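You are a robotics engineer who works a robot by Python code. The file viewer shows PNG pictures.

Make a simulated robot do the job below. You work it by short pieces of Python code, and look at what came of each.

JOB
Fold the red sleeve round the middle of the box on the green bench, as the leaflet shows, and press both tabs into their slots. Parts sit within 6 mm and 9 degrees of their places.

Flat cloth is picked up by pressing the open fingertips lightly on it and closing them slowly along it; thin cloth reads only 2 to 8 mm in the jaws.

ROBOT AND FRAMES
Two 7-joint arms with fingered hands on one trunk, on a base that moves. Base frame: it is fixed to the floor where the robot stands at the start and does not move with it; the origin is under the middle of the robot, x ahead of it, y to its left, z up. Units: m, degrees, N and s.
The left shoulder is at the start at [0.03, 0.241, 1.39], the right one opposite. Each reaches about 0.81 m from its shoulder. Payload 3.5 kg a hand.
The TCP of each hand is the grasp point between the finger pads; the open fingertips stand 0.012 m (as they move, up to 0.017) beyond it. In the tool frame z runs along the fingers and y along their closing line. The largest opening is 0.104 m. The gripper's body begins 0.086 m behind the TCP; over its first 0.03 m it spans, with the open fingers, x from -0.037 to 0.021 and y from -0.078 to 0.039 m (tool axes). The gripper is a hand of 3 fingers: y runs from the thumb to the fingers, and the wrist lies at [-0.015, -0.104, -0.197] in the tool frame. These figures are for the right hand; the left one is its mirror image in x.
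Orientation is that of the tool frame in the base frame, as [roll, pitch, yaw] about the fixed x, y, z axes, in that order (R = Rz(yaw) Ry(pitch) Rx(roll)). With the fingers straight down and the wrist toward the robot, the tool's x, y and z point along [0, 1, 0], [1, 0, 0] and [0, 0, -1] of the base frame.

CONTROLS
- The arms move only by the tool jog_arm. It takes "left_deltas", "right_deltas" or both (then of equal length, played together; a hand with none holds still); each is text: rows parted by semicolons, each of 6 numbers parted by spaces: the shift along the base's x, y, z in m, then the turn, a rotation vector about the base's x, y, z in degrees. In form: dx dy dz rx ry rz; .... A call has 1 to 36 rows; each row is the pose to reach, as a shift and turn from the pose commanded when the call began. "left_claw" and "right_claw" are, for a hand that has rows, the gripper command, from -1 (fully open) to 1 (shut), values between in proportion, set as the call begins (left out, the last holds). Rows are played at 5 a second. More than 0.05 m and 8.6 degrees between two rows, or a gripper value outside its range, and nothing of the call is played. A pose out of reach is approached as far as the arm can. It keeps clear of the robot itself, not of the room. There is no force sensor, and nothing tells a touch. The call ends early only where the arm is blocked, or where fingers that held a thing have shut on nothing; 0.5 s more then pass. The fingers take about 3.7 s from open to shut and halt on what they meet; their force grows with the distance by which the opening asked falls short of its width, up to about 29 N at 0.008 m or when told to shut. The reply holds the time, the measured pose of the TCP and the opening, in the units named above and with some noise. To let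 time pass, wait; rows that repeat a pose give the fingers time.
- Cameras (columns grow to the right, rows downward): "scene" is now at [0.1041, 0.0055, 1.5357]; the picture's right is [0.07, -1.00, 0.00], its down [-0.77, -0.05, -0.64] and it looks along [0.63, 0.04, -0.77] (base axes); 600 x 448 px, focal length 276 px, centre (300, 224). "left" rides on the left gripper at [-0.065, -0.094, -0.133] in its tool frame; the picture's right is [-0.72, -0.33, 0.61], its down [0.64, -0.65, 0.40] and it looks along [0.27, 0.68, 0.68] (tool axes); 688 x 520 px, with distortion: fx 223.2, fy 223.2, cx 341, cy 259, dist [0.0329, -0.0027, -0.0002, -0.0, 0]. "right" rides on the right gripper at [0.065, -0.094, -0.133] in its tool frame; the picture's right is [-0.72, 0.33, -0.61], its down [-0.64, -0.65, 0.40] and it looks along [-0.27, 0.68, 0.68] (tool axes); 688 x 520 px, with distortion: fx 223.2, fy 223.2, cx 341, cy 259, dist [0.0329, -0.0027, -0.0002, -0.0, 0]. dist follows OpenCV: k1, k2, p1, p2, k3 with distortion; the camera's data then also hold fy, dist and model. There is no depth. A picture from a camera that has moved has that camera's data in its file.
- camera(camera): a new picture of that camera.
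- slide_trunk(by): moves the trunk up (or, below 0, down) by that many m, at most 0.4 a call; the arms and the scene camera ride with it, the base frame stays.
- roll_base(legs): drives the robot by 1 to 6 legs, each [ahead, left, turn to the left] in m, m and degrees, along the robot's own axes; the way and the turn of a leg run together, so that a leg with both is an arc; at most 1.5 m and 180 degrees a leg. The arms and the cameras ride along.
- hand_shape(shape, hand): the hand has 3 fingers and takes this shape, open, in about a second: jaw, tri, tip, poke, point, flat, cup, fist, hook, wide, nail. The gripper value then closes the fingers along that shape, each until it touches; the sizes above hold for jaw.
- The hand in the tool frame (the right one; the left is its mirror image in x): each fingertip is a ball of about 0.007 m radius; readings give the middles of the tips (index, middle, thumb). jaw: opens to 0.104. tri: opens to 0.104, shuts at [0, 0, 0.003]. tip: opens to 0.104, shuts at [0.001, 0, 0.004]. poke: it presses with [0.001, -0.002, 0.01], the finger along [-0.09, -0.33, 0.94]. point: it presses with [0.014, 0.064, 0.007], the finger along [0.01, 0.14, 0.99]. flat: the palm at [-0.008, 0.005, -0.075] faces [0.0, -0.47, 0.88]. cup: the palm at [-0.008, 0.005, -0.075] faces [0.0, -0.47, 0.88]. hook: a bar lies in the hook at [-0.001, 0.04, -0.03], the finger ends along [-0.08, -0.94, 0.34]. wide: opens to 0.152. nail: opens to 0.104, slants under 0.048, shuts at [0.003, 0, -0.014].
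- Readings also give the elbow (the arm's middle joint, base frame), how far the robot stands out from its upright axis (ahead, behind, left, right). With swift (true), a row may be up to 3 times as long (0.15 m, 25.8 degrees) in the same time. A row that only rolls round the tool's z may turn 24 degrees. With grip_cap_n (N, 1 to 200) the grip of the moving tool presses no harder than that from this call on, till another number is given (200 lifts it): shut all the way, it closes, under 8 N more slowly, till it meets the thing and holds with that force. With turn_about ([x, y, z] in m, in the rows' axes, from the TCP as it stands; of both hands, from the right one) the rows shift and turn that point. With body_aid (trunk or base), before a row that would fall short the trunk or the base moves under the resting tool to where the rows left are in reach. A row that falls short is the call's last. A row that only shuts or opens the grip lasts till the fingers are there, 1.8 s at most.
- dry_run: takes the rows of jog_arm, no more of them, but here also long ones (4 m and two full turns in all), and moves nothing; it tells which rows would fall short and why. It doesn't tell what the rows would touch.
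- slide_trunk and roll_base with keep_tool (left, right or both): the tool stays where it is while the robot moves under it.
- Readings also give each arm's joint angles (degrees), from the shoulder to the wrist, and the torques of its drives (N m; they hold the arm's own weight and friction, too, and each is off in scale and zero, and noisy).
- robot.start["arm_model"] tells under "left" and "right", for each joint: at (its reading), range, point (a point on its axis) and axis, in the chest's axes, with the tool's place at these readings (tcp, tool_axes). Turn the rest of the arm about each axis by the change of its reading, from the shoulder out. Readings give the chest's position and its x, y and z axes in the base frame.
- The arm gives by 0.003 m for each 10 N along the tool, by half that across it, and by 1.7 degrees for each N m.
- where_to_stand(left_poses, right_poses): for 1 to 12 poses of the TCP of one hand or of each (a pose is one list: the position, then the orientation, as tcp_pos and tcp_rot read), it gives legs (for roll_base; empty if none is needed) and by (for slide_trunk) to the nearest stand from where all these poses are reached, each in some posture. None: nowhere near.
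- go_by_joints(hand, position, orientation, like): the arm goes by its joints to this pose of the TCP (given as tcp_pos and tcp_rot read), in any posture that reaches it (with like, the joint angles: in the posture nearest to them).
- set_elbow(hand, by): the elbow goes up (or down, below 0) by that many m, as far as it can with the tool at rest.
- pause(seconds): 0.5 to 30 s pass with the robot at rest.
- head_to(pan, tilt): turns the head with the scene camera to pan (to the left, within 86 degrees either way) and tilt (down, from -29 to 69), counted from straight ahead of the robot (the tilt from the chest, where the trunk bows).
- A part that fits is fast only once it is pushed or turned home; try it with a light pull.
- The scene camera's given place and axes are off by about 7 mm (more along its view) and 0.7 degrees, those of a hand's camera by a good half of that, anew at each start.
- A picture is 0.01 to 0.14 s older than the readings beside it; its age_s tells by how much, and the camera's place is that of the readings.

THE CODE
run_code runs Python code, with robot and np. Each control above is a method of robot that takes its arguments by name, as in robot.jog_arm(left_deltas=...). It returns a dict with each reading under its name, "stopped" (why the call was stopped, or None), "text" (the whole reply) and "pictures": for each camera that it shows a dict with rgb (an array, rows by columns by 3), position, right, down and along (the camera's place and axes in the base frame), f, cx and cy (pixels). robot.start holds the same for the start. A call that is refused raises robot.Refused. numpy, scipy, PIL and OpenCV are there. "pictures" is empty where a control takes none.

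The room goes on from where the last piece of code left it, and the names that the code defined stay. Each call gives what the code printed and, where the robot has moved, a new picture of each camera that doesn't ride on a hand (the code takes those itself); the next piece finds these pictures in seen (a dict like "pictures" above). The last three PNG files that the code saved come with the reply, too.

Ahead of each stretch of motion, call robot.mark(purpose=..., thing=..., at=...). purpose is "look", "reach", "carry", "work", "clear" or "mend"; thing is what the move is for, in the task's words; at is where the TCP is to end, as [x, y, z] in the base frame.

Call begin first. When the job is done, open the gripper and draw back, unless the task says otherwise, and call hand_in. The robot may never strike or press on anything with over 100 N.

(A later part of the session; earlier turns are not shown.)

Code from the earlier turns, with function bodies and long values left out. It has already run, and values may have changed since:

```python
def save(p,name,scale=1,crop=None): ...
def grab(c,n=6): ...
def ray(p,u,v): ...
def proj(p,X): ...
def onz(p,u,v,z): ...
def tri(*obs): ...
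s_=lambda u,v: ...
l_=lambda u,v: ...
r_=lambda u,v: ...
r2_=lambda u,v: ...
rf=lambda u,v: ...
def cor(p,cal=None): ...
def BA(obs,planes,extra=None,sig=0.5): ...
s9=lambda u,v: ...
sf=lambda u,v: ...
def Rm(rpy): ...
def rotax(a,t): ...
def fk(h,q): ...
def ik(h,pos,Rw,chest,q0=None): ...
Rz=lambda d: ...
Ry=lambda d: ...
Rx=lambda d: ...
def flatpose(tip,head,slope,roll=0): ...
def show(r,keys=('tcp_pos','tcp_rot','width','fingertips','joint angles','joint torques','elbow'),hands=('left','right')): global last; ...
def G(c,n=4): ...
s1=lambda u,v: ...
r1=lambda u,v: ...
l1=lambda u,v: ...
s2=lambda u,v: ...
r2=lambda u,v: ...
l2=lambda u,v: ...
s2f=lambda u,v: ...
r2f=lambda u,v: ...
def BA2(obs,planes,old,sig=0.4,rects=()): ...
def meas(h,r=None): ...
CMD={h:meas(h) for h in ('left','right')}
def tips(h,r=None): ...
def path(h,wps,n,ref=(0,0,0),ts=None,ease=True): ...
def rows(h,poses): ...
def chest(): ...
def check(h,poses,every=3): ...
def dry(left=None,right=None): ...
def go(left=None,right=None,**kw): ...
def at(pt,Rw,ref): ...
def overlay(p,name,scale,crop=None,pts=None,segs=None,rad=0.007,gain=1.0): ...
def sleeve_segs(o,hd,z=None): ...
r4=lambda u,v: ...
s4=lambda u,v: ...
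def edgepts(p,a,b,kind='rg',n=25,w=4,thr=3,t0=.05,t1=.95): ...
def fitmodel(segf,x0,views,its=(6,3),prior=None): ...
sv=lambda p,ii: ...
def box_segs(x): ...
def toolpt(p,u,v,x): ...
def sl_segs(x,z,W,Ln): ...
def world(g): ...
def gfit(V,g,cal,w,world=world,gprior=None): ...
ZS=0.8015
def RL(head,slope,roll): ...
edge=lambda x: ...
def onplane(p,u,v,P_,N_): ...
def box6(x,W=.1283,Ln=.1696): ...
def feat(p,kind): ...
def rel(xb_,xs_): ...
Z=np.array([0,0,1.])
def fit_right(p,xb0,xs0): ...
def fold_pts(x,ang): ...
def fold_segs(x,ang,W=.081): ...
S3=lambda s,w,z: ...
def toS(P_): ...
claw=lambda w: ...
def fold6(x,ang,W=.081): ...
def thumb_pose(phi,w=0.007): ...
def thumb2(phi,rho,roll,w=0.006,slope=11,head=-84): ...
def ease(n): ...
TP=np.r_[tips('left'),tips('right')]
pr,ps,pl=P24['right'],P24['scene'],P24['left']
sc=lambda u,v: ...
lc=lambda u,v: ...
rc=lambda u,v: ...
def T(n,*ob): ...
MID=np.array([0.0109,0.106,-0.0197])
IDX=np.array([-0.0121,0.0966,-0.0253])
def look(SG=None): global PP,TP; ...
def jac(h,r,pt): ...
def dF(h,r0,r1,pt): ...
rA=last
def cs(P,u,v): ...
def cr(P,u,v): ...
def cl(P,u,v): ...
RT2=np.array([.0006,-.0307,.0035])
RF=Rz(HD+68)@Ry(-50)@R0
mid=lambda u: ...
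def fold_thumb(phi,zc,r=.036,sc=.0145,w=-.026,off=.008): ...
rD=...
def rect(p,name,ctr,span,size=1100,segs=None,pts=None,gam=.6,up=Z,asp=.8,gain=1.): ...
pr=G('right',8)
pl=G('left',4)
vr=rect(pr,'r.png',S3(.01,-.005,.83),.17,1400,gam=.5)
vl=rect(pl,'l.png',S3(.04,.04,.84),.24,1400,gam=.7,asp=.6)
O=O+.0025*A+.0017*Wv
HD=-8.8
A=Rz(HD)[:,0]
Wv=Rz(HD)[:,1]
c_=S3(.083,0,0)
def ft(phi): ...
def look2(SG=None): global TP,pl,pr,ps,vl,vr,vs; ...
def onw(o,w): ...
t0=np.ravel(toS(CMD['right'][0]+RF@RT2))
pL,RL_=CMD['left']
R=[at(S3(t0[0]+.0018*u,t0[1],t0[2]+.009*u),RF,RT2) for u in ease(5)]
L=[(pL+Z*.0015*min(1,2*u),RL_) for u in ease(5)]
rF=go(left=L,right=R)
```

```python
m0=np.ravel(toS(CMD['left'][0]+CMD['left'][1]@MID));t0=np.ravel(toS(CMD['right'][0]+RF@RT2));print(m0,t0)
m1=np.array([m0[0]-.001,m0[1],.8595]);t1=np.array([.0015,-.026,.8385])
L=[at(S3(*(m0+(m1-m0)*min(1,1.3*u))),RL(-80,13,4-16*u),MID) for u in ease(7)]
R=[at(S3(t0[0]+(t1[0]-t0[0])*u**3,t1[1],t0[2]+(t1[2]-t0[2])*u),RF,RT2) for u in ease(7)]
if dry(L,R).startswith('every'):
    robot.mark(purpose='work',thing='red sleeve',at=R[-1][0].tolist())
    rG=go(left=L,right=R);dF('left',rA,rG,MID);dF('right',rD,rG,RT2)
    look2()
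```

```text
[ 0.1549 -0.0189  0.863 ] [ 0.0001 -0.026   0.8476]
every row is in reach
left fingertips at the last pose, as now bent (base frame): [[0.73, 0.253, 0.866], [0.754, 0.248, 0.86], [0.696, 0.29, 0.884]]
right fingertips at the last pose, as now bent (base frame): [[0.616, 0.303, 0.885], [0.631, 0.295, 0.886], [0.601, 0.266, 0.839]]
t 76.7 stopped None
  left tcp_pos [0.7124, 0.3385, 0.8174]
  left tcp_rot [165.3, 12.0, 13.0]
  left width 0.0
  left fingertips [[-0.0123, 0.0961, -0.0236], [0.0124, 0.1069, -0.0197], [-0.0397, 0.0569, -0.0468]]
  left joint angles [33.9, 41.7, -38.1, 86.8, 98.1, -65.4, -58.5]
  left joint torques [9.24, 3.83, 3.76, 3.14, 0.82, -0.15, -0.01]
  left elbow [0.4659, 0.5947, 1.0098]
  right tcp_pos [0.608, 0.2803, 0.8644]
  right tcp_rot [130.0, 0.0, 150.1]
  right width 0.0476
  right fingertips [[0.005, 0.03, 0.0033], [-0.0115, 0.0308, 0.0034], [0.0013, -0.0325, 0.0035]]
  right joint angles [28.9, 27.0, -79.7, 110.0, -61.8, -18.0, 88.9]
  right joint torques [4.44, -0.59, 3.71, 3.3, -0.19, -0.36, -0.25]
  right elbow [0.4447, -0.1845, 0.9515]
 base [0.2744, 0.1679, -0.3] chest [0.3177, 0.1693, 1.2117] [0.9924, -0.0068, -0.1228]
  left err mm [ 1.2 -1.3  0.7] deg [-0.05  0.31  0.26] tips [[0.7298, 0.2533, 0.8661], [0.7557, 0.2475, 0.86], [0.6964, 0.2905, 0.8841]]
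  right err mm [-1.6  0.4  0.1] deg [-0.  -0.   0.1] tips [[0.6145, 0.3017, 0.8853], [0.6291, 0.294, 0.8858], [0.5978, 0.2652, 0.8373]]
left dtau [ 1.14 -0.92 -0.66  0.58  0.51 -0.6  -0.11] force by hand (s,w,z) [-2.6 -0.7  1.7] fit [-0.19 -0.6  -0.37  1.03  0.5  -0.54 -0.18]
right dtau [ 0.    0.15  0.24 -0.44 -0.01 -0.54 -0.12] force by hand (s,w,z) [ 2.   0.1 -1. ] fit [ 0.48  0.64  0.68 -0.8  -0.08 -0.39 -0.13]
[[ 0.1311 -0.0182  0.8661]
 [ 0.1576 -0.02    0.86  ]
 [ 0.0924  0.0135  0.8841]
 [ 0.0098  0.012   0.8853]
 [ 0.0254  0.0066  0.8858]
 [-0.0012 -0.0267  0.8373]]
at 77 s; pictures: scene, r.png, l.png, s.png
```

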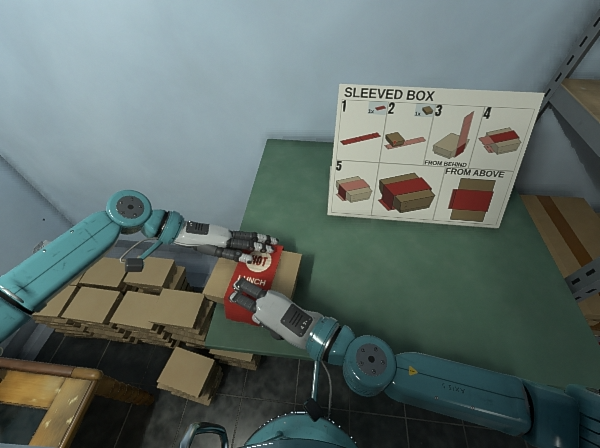

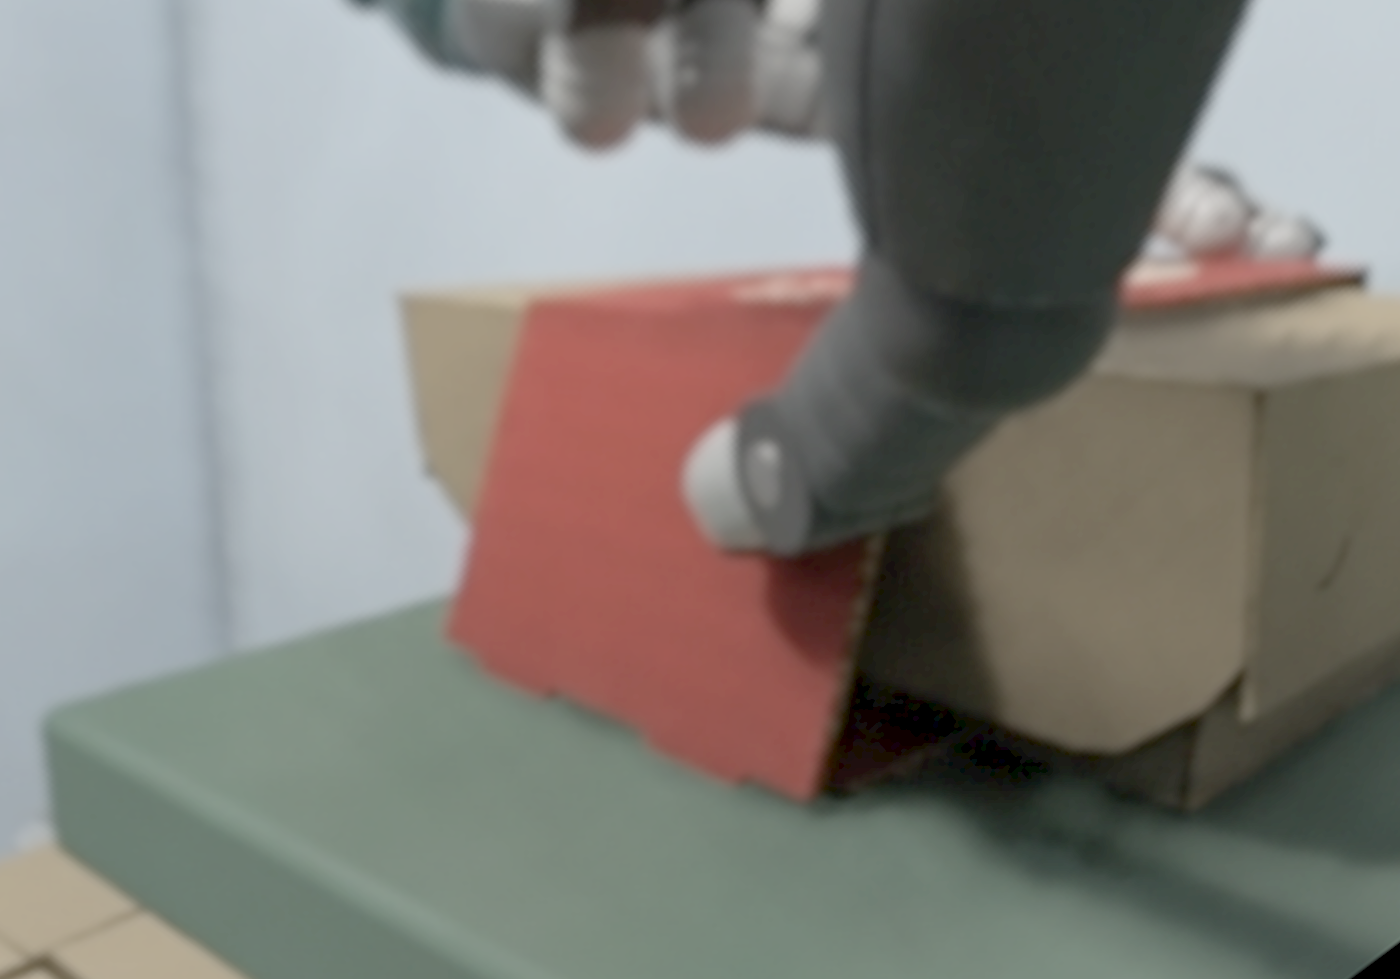

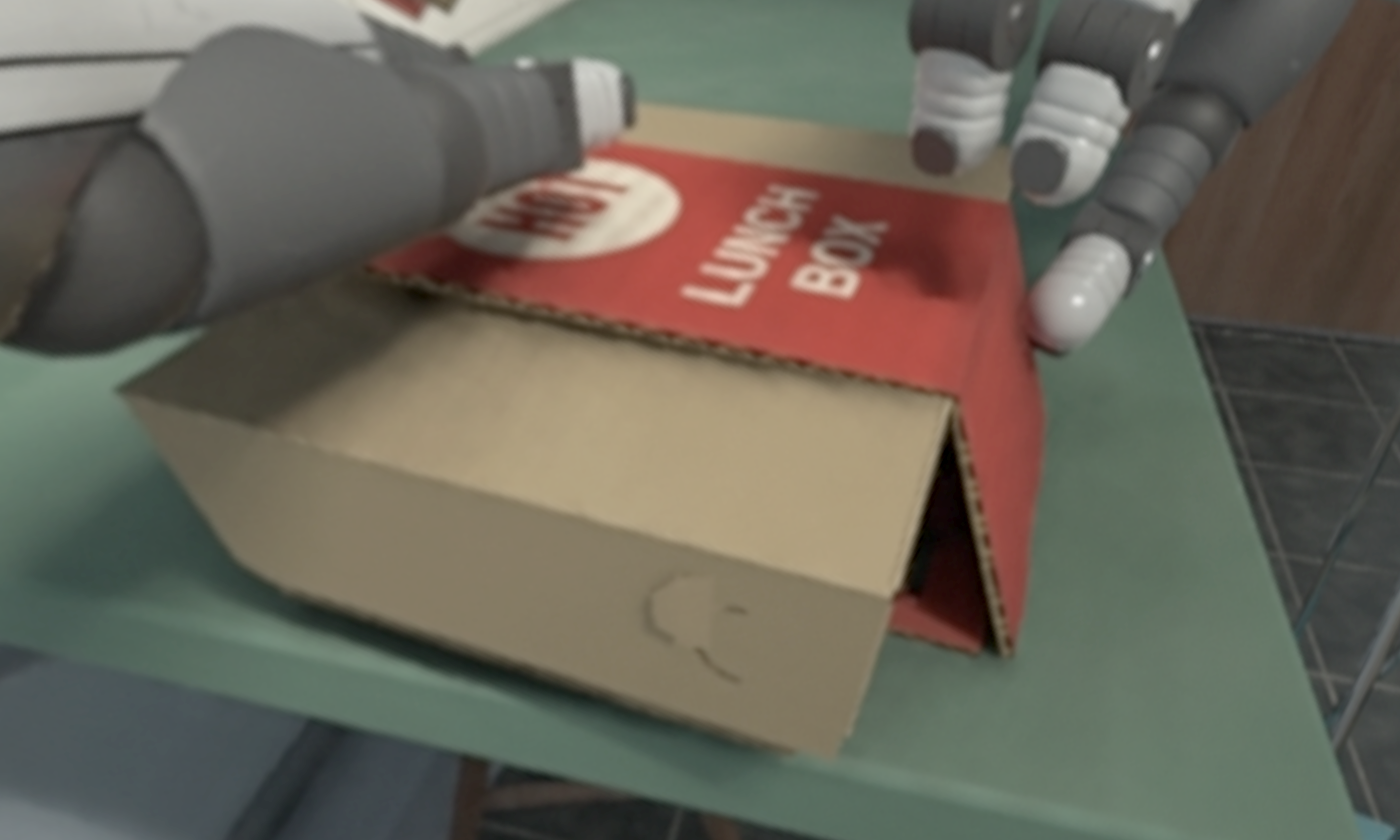

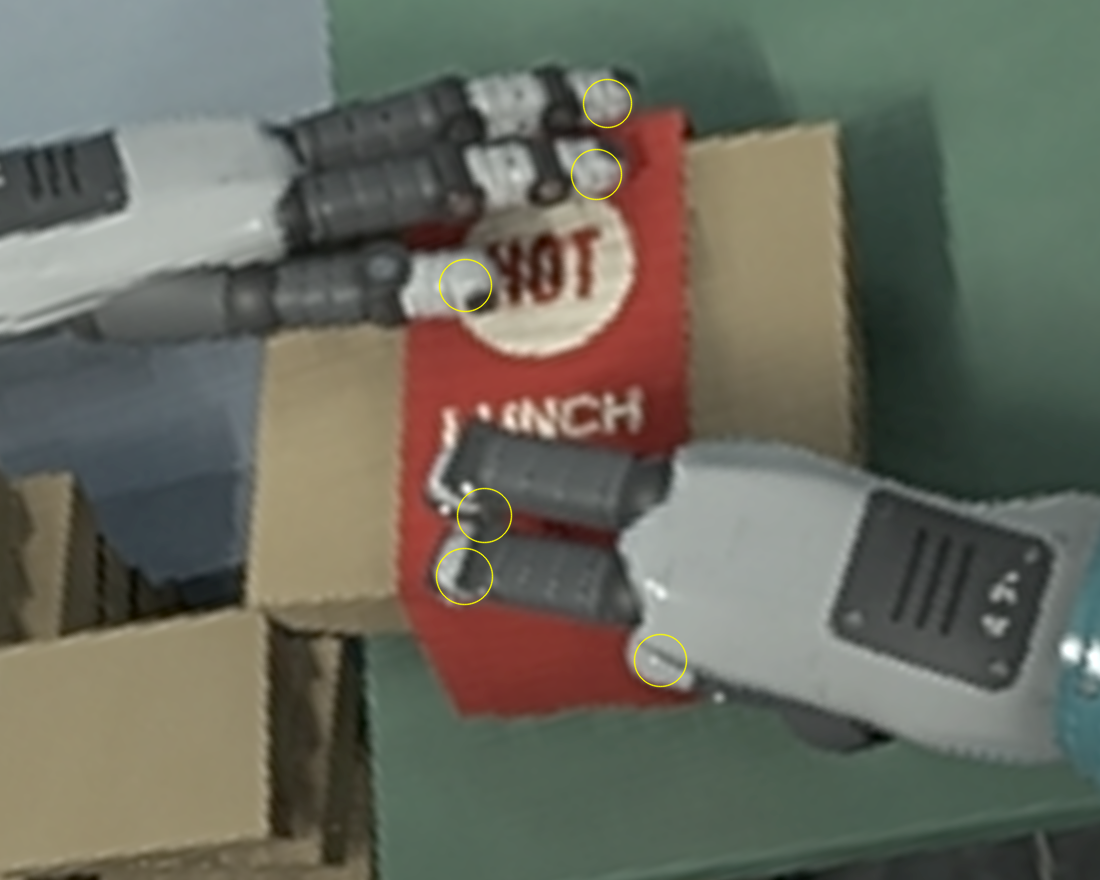

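```python
for n,o,w in [('endL l',vl(1015,654),.04),('c3 l',vl(960,396),.04),('lip l',vl(979,650),.04),('slot',vl(921,593),.031)]:print(n,onw(o,w))
t0=np.ravel(toS(CMD['right'][0]+RF@RT2));m0=np.ravel(toS(CMD['left'][0]+CMD['left'][1]@MID))
R=[at(S3(t0[0]+.0038*u,t0[1],t0[2]+.008*u),RF,RT2) for u in ease(5)]
L=[at(S3(m0[0],m0[1],m0[2]-.0015*min(1,2*u)),RL(-80,13,-12-3*min(1,2*u)),MID) for u in ease(5)]
robot.mark(purpose='work',thing='red sleeve',at=R[-1][0].tolist())
rH=go(left=L,right=R);dF('left',rA,rH,MID)
look2()
```

```text
endL l [-0.0017  0.04    0.8022]
c3 l [0.0169 0.04   0.8553]
lip l [0.0045 0.04   0.8008]
slot [0.0169 0.031  0.8026]
t 78.2 stopped None
  left tcp_pos [0.7083, 0.3379, 0.8165]
  left tcp_rot [165.5, 14.8, 13.6]
  left width 0.0
  left fingertips [[-0.0123, 0.0961, -0.0236], [0.0102, 0.1065, -0.0205], [-0.0397, 0.0569, -0.0468]]
  left joint angles [34.2, 41.3, -38.2, 85.6, 99.1, -66.8, -57.2]
  left joint torques [8.67, 3.95, 3.58, 2.77, 0.48, -0.23, -0.03]
  left elbow [0.4681, 0.5957, 1.0054]
  right tcp_pos [0.6147, 0.2815, 0.8723]
  right tcp_rot [130.0, 0.1, 150.1]
  right width 0.0473
  right fingertips [[0.005, 0.03, 0.0033], [-0.0115, 0.0308, 0.0034], [-0.0008, -0.0317, 0.0033]]
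  right joint angles [30.9, 27.5, -80.4, 110.9, -58.9, -18.8, 87.7]
  right joint torques [4.74, -0.21, 4.2, 3.96, -0.35, -0.17, -0.19]
  right elbow [0.4485, -0.1839, 0.956]
 base [0.2744, 0.1679, -0.3] chest [0.3178, 0.1693, 1.2117] [0.9924, -0.0068, -0.1229]
  left err mm [ 0.3 -1.  -0. ] deg [0.01 0.2  0.14] tips [[0.7289, 0.2532, 0.865], [0.7525, 0.2478, 0.8589], [0.696, 0.2903, 0.8842]]
  right err mm [1.4 2.2 0. ] deg [-0.05 -0.09  0.1 ] tips [[0.6212, 0.3029, 0.8932], [0.6358, 0.2952, 0.8937], [0.6065, 0.2656, 0.8459]]
left dtau [ 0.57 -0.8  -0.84  0.21  0.17 -0.68 -0.13] force by hand (s,w,z) [-2.5 -0.5  0.4] fit [-0.7  -0.3  -0.72  0.57  0.19 -0.62 -0.15]
[[ 0.1302 -0.0184  0.865 ]
 [ 0.1544 -0.0202  0.8589]
 [ 0.092   0.0132  0.8842]
 [ 0.0162  0.0142  0.8932]
 [ 0.0318  0.0088  0.8937]
 [ 0.0074 -0.0249  0.8459]]
at 78 s; pictures: scene, r.png, l.png, s.png
```

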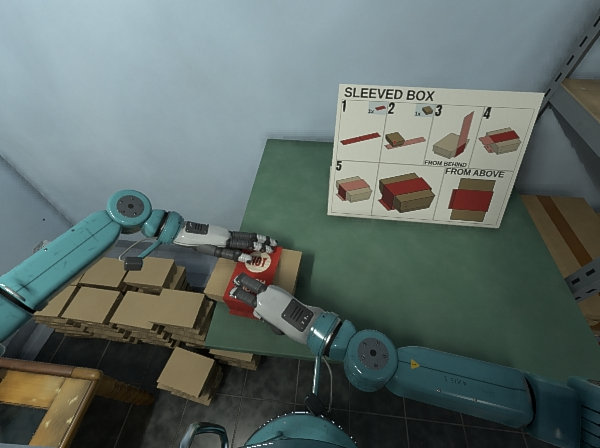

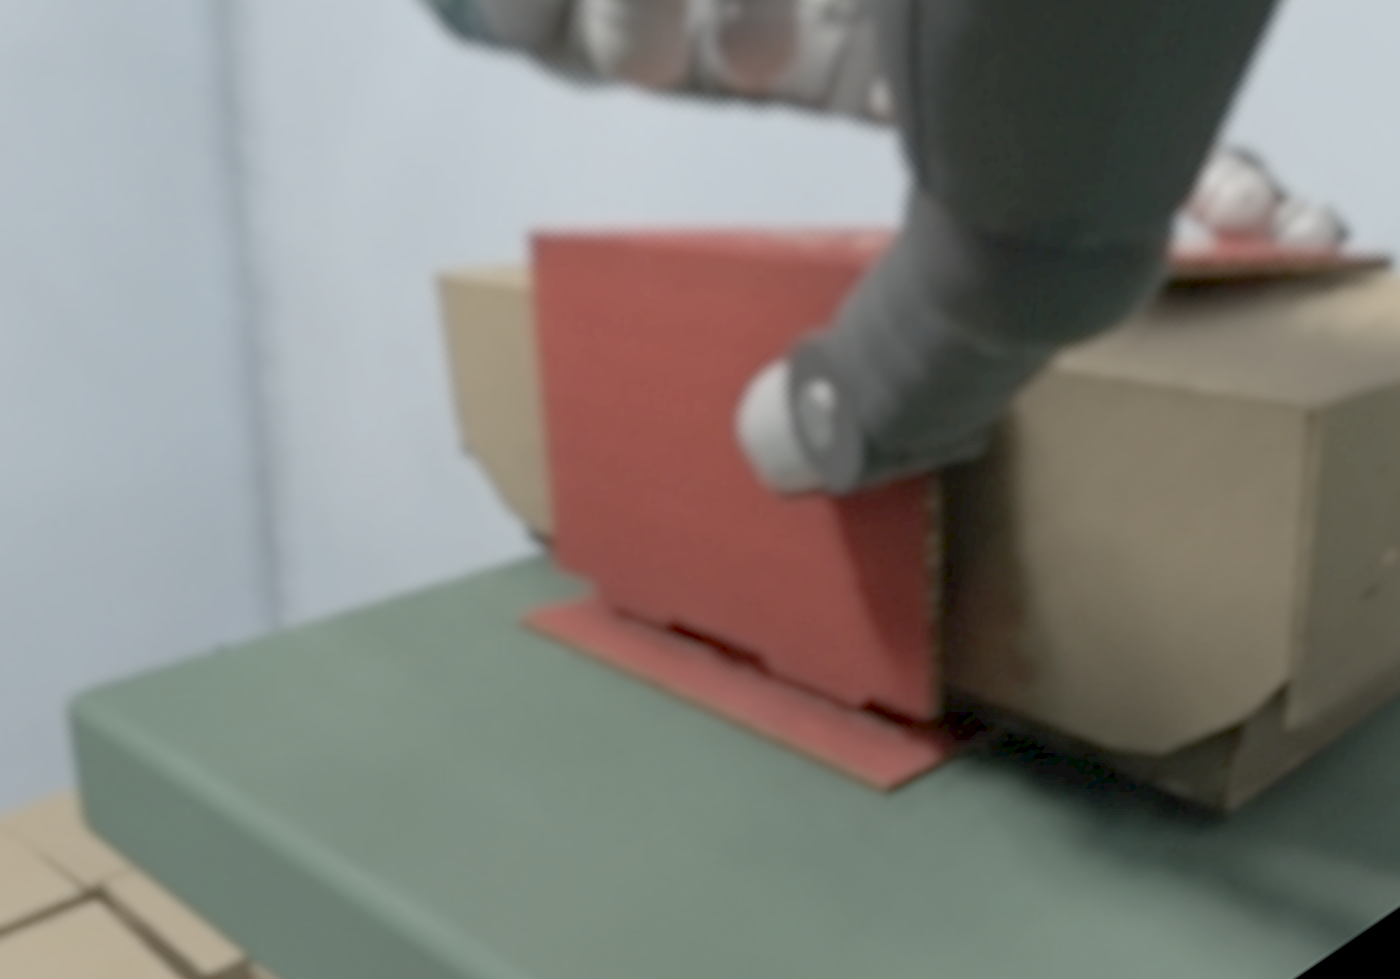

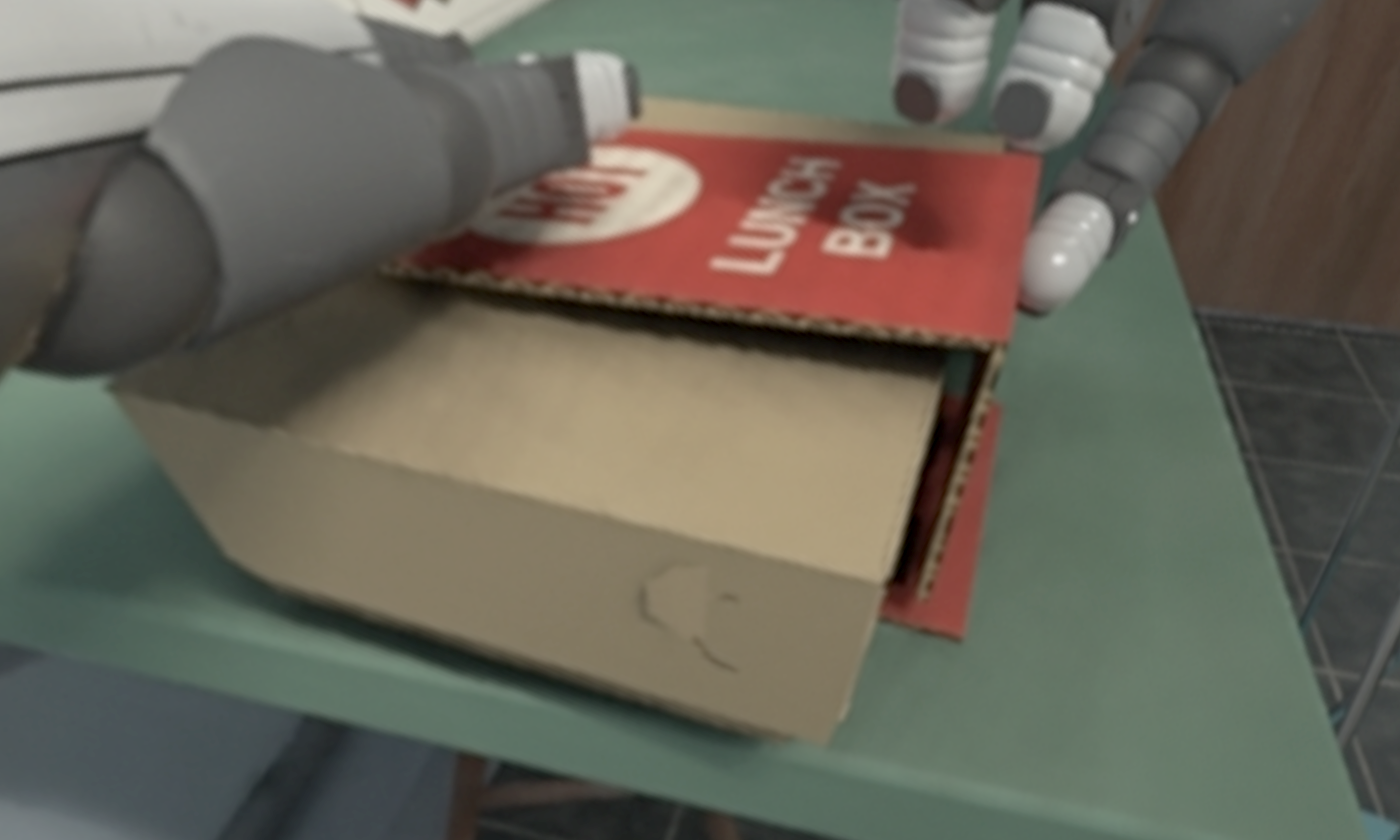

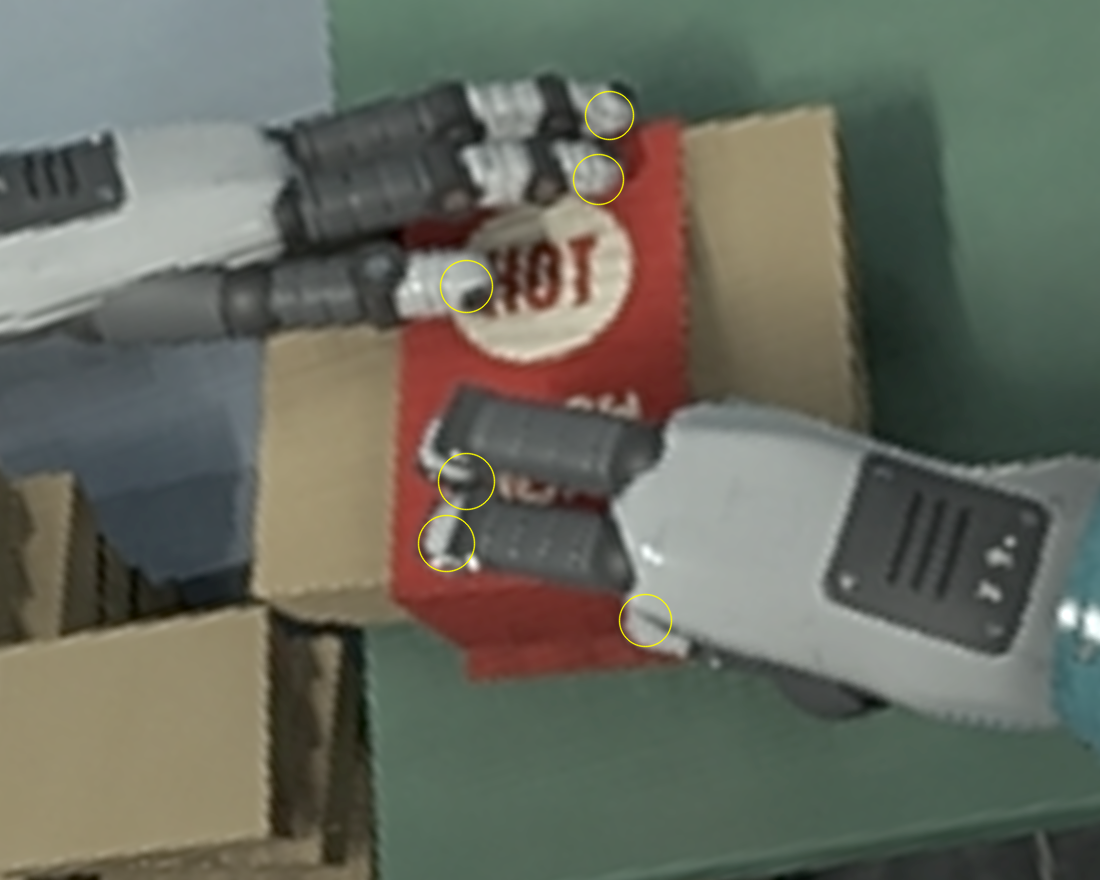

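```python
T('endL',vr(556,565),vl(928,597),vs(468,650));T('c3L',vr(528,234),vl(1007,341),vs(388,600));T('lipL',vr(518,621),vl(964,635),vs(470,681))
T('boxFL',vr(435,275),vl(886,583),vs(249,598));T('boxFR',vr(1315,408),vl(1008,138));T('boxRL',vl(105,385),vl(105,385)) if 0 else print(onw(vl(105,385),.085))
T('c2R',vr(1392,256),vs(680,118));T('lipR',vr(888,787),vl(1001,405))
print(onw(vr(933,724),-.04))
v2=rect(pl,'l.png',S3(.018,.03,.808),.05,1000,gam=.5,asp=1)
v3=rect(pr,'r.png',S3(.018,0,.807),.09,1400,gam=.55,asp=.55)
```

```text
endL [0.0165 0.0366 0.8096] [0.0025 0.0019 0.0009]
c3L [0.0133 0.0381 0.866 ] [0.0027 0.0015 0.0015]
lipL [0.009  0.0376 0.8021] [0.0021 0.0017 0.0005]
boxFL [0.0219 0.0827 0.8555] [0.0034 0.0018 0.0018]
boxFR [ 0.0209 -0.0856  0.8554] [0.0011 0.0011]
[0.142  0.085  0.8571]
c2R [ 0.1494 -0.0414  0.8599] [0.0006 0.0006]
lipR [ 0.0097 -0.043   0.8022] [0.002 0.002]
[ 0.0245 -0.04    0.8063]
at 78 s; pictures: l.png, r.png
```

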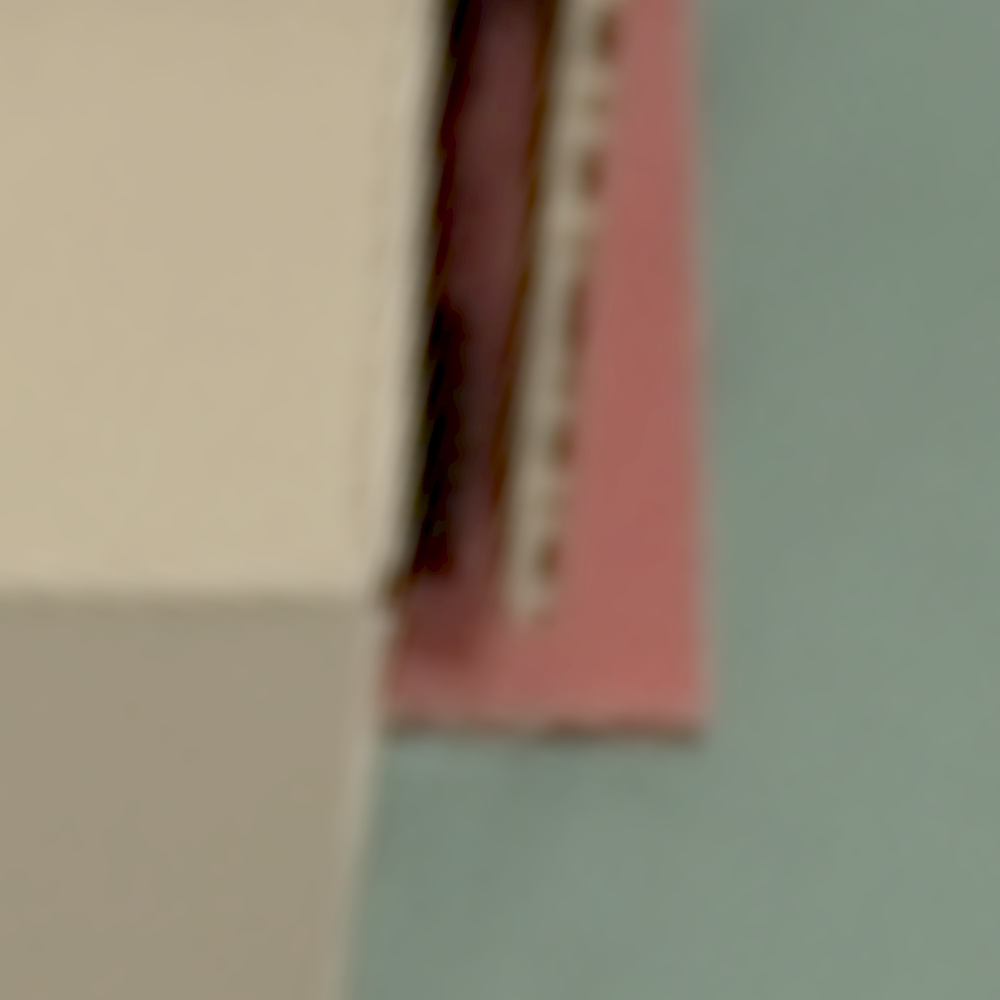

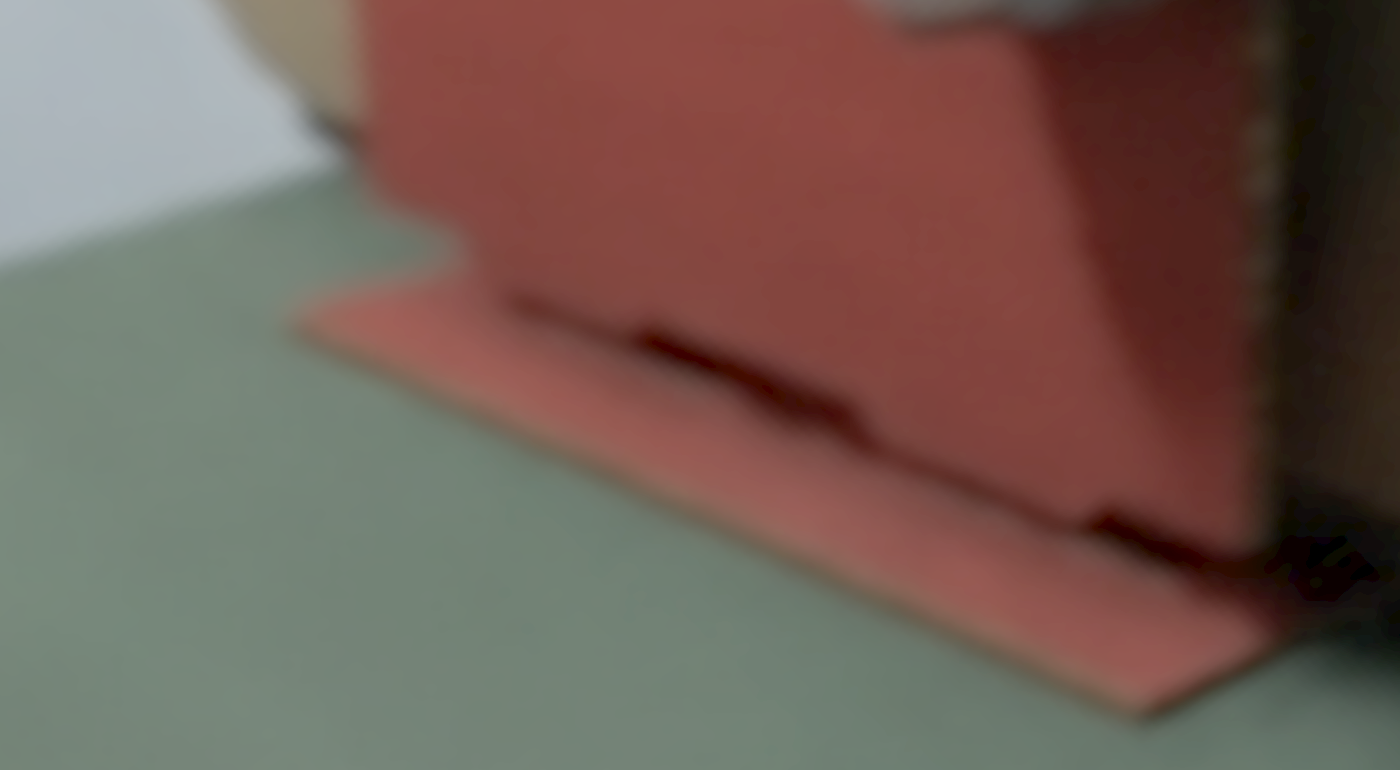

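```python
t0=np.ravel(toS(CMD['right'][0]+RF@RT2));i0=np.ravel(toS(CMD['left'][0]+CMD['left'][1]@IDX));print(t0,i0)
L=[];R=[]
for u in ease(7):
    L.append(at(S3(i0[0]+.001*u,i0[1],i0[2]+(.8592-i0[2])*u),RL(-80,13,-15+17*u),IDX))
    R.append(at(S3(t0[0]+.002*u,t0[1]-.001*u,t0[2]-.018*u),RF,RT2))
for u in ease(7):
    L.append(at(S3(i0[0]+.001+.0075*u,i0[1],.8592+.0005*u),RL(-80,13,2),IDX))
    R.append(at(S3(t0[0]+.002+.0068*u,t0[1]-.001,t0[2]-.018-.004*u),RF,RT2))
if dry(L,R).startswith('every'):
    robot.mark(purpose='work',thing='tabs of the red sleeve',at=R[-1][0].tolist())
    rI=go(left=L,right=R);dF('left',rA,rI,IDX);dF('right',rD,rI,RT2)
    look2()
```

```text
[ 0.0053 -0.026   0.8465] [ 0.13   -0.0173  0.8668]
every row is in reach
left fingertips at the last pose, as now bent (base frame): [[0.739, 0.252, 0.858], [0.762, 0.245, 0.858], [0.704, 0.29, 0.87]]
right fingertips at the last pose, as now bent (base frame): [[0.628, 0.3, 0.871], [0.643, 0.293, 0.872], [0.614, 0.262, 0.824]]
t 81.5 stopped None
  left tcp_pos [0.7373, 0.339, 0.8143]
  left tcp_rot [164.0, -1.7, 9.5]
  left width 0.0
  left fingertips [[-0.0108, 0.0971, -0.025], [0.0107, 0.1059, -0.0196], [-0.0397, 0.0569, -0.0468]]
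  left joint angles [32.5, 41.1, -36.5, 88.2, 94.6, -60.4, -69.5]
  left joint torques [6.92, 5.52, 2.74, 1.53, -0.43, -0.31, -0.1]
  left elbow [0.4645, 0.5947, 1.0039]
  right tcp_pos [0.6215, 0.2763, 0.8506]
  right tcp_rot [130.0, 0.1, 150.1]
  right width 0.0469
  right fingertips [[0.005, 0.03, 0.0033], [-0.0115, 0.0308, 0.0034], [0.001, -0.0303, 0.0025]]
  right joint angles [25.7, 26.0, -74.6, 106.0, -69.3, -12.4, 94.8]
  right joint torques [4.56, -1.01, 3.6, 3.87, -0.18, -0.3, -0.19]
  right elbow [0.4329, -0.1778, 0.9422]
 base [0.2744, 0.1679, -0.3] chest [0.3175, 0.1693, 1.2113] [0.9924, -0.0068, -0.1228]
  left err mm [ 0.9 -1.9  3.6] deg [-1.03  0.08 -0.08] tips [[0.7394, 0.2517, 0.8648], [0.7624, 0.2455, 0.8626], [0.7033, 0.2909, 0.8738]]
  right err mm [-0.4 -0.7  0.3] deg [-0.05 -0.09  0.1 ] tips [[0.628, 0.2977, 0.8715], [0.6426, 0.29, 0.872], [0.6119, 0.2616, 0.8258]]
left dtau [-1.18  0.77 -1.68 -1.03 -0.74 -0.76 -0.2 ] force by hand (s,w,z) [-2.   0.8 -3.3] fit [-1.99  0.88 -1.49 -0.87 -0.73 -0.74 -0.2 ]
right dtau [ 0.12 -0.27  0.13  0.13  0.   -0.48 -0.06] force by hand (s,w,z) [1.6 0.5 0. ] fit [ 0.66  0.05  0.75 -0.2  -0.09 -0.3  -0.08]
[[ 0.1409 -0.0183  0.8648]
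 [ 0.1645 -0.021   0.8626]
 [ 0.0992  0.0149  0.8738]
 [ 0.0237  0.0101  0.8715]
 [ 0.0393  0.0047  0.872 ]
 [ 0.0134 -0.0281  0.8258]]
at 81 s; pictures: scene, r.png, l.png, s.png
```

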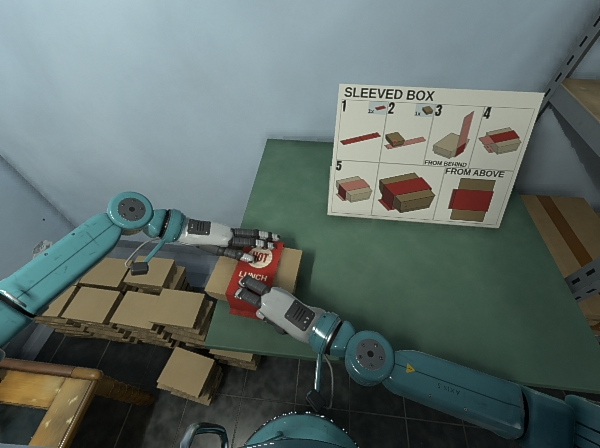

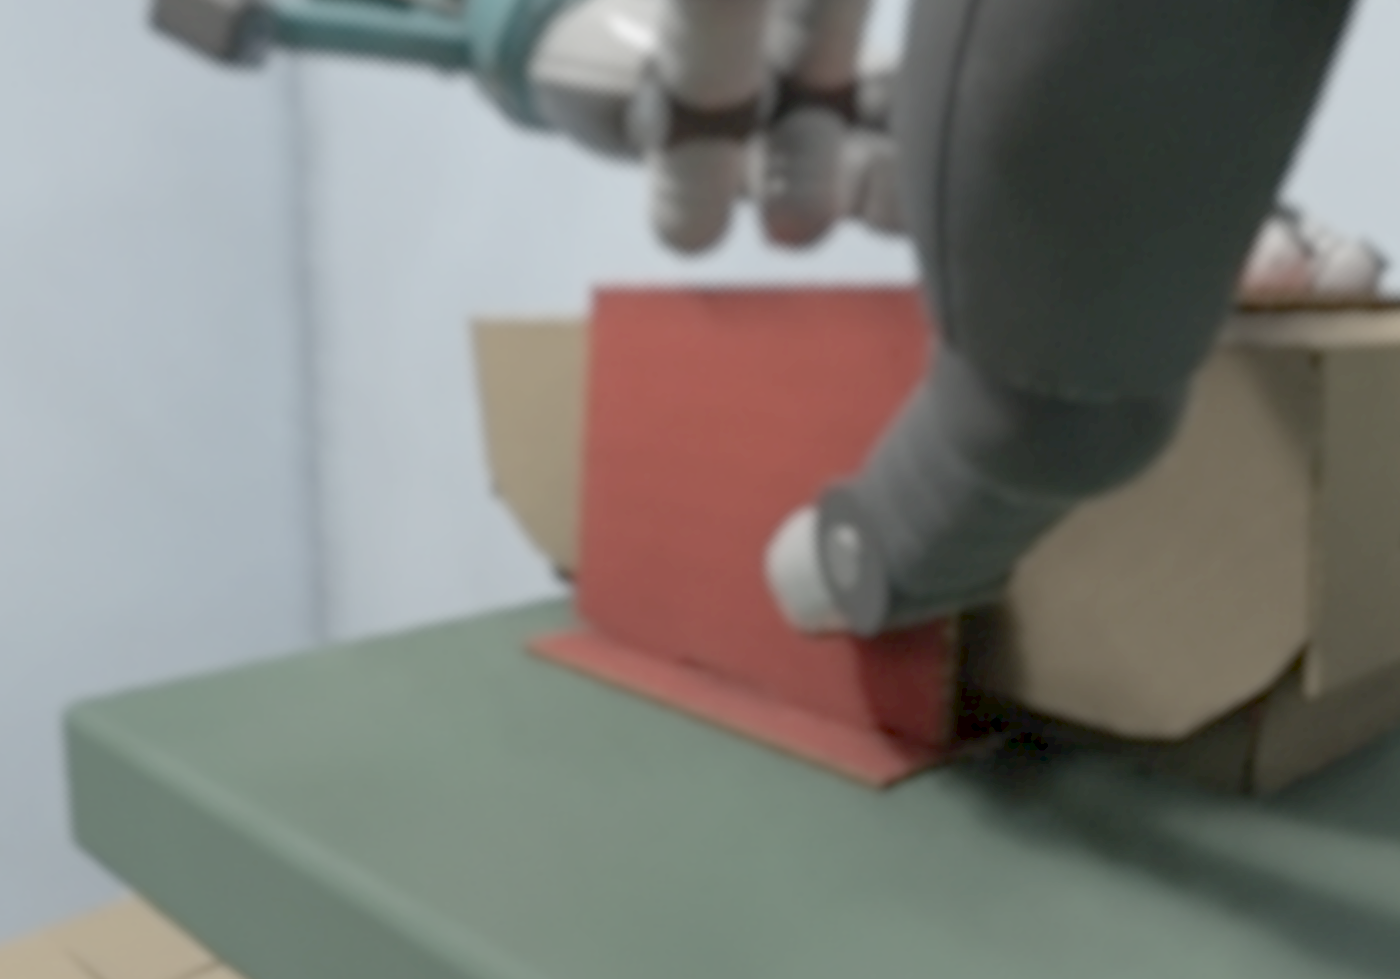

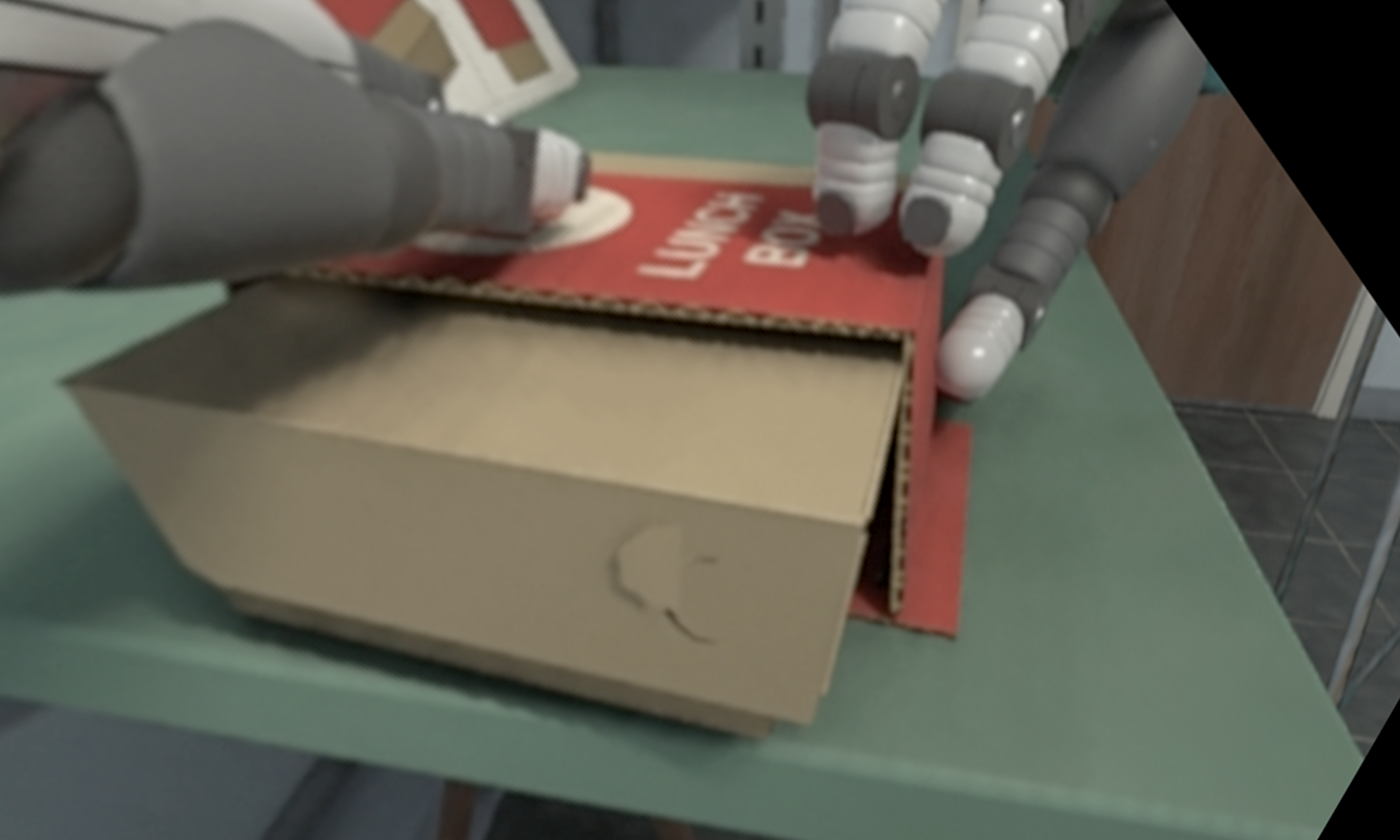

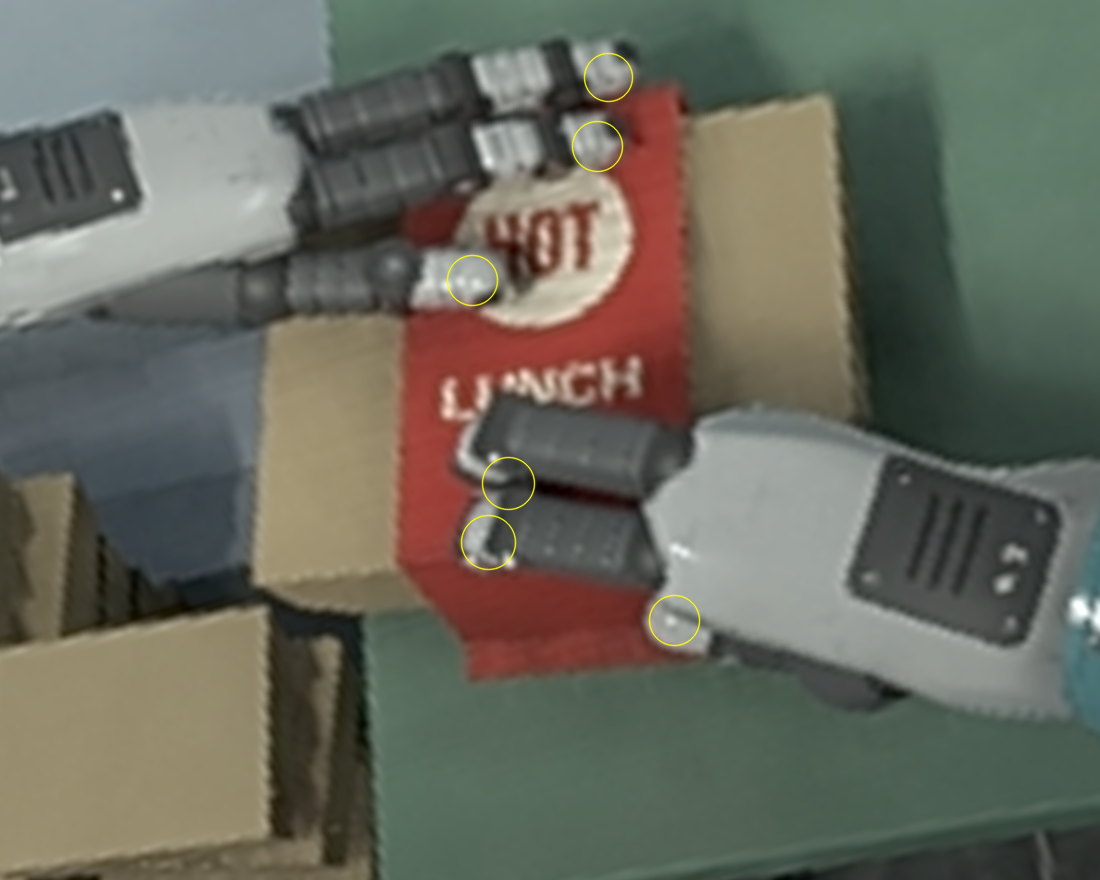

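```python
T('endL',vr(578,620),vl(903,612));T('c3L',vr(592,288),vl(917,333),vs(396,562));T('lipL',vr(522,646),vl(956,633),vs(470,681))
T('boxFL',vr(470,320),vl(866,527),vs(249,584));T('c2R',vs(682,86),vs(682,86)) if 0 else print(toS(onz(*vs(682,86),.861)))
for n,o,w in [('endL l',vl(903,612),.038),('c3 l',vl(917,333),.038),('lip l',vl(956,633),.038)]:print(n,onw(o,w))
pl=G('left',10)
v2=rect(pl,'l.png',S3(.02,.03,.808),.05,1000,gam=.5,asp=1)
v3=rect(pr,'r.png',S3(.02,0,.805),.09,1400,gam=.7,asp=.55,gain=1.5)
```

```text
endL [0.0212 0.038  0.8047] [0.0011 0.0011]
c3L [0.0252 0.0387 0.8617] [0.0014 0.0007 0.0008]
lipL [0.01   0.0381 0.802 ] [0.0011 0.0005 0.0012]
boxFL [0.0263 0.0835 0.8556] [0.0022 0.0006 0.0016]
[ 0.1589 -0.042   0.861 ]
endL l [0.0203 0.038  0.8038]
c3 l [0.0247 0.038  0.8608]
lip l [0.0102 0.038  0.8014]
at 81 s; pictures: l.png, r.png
```

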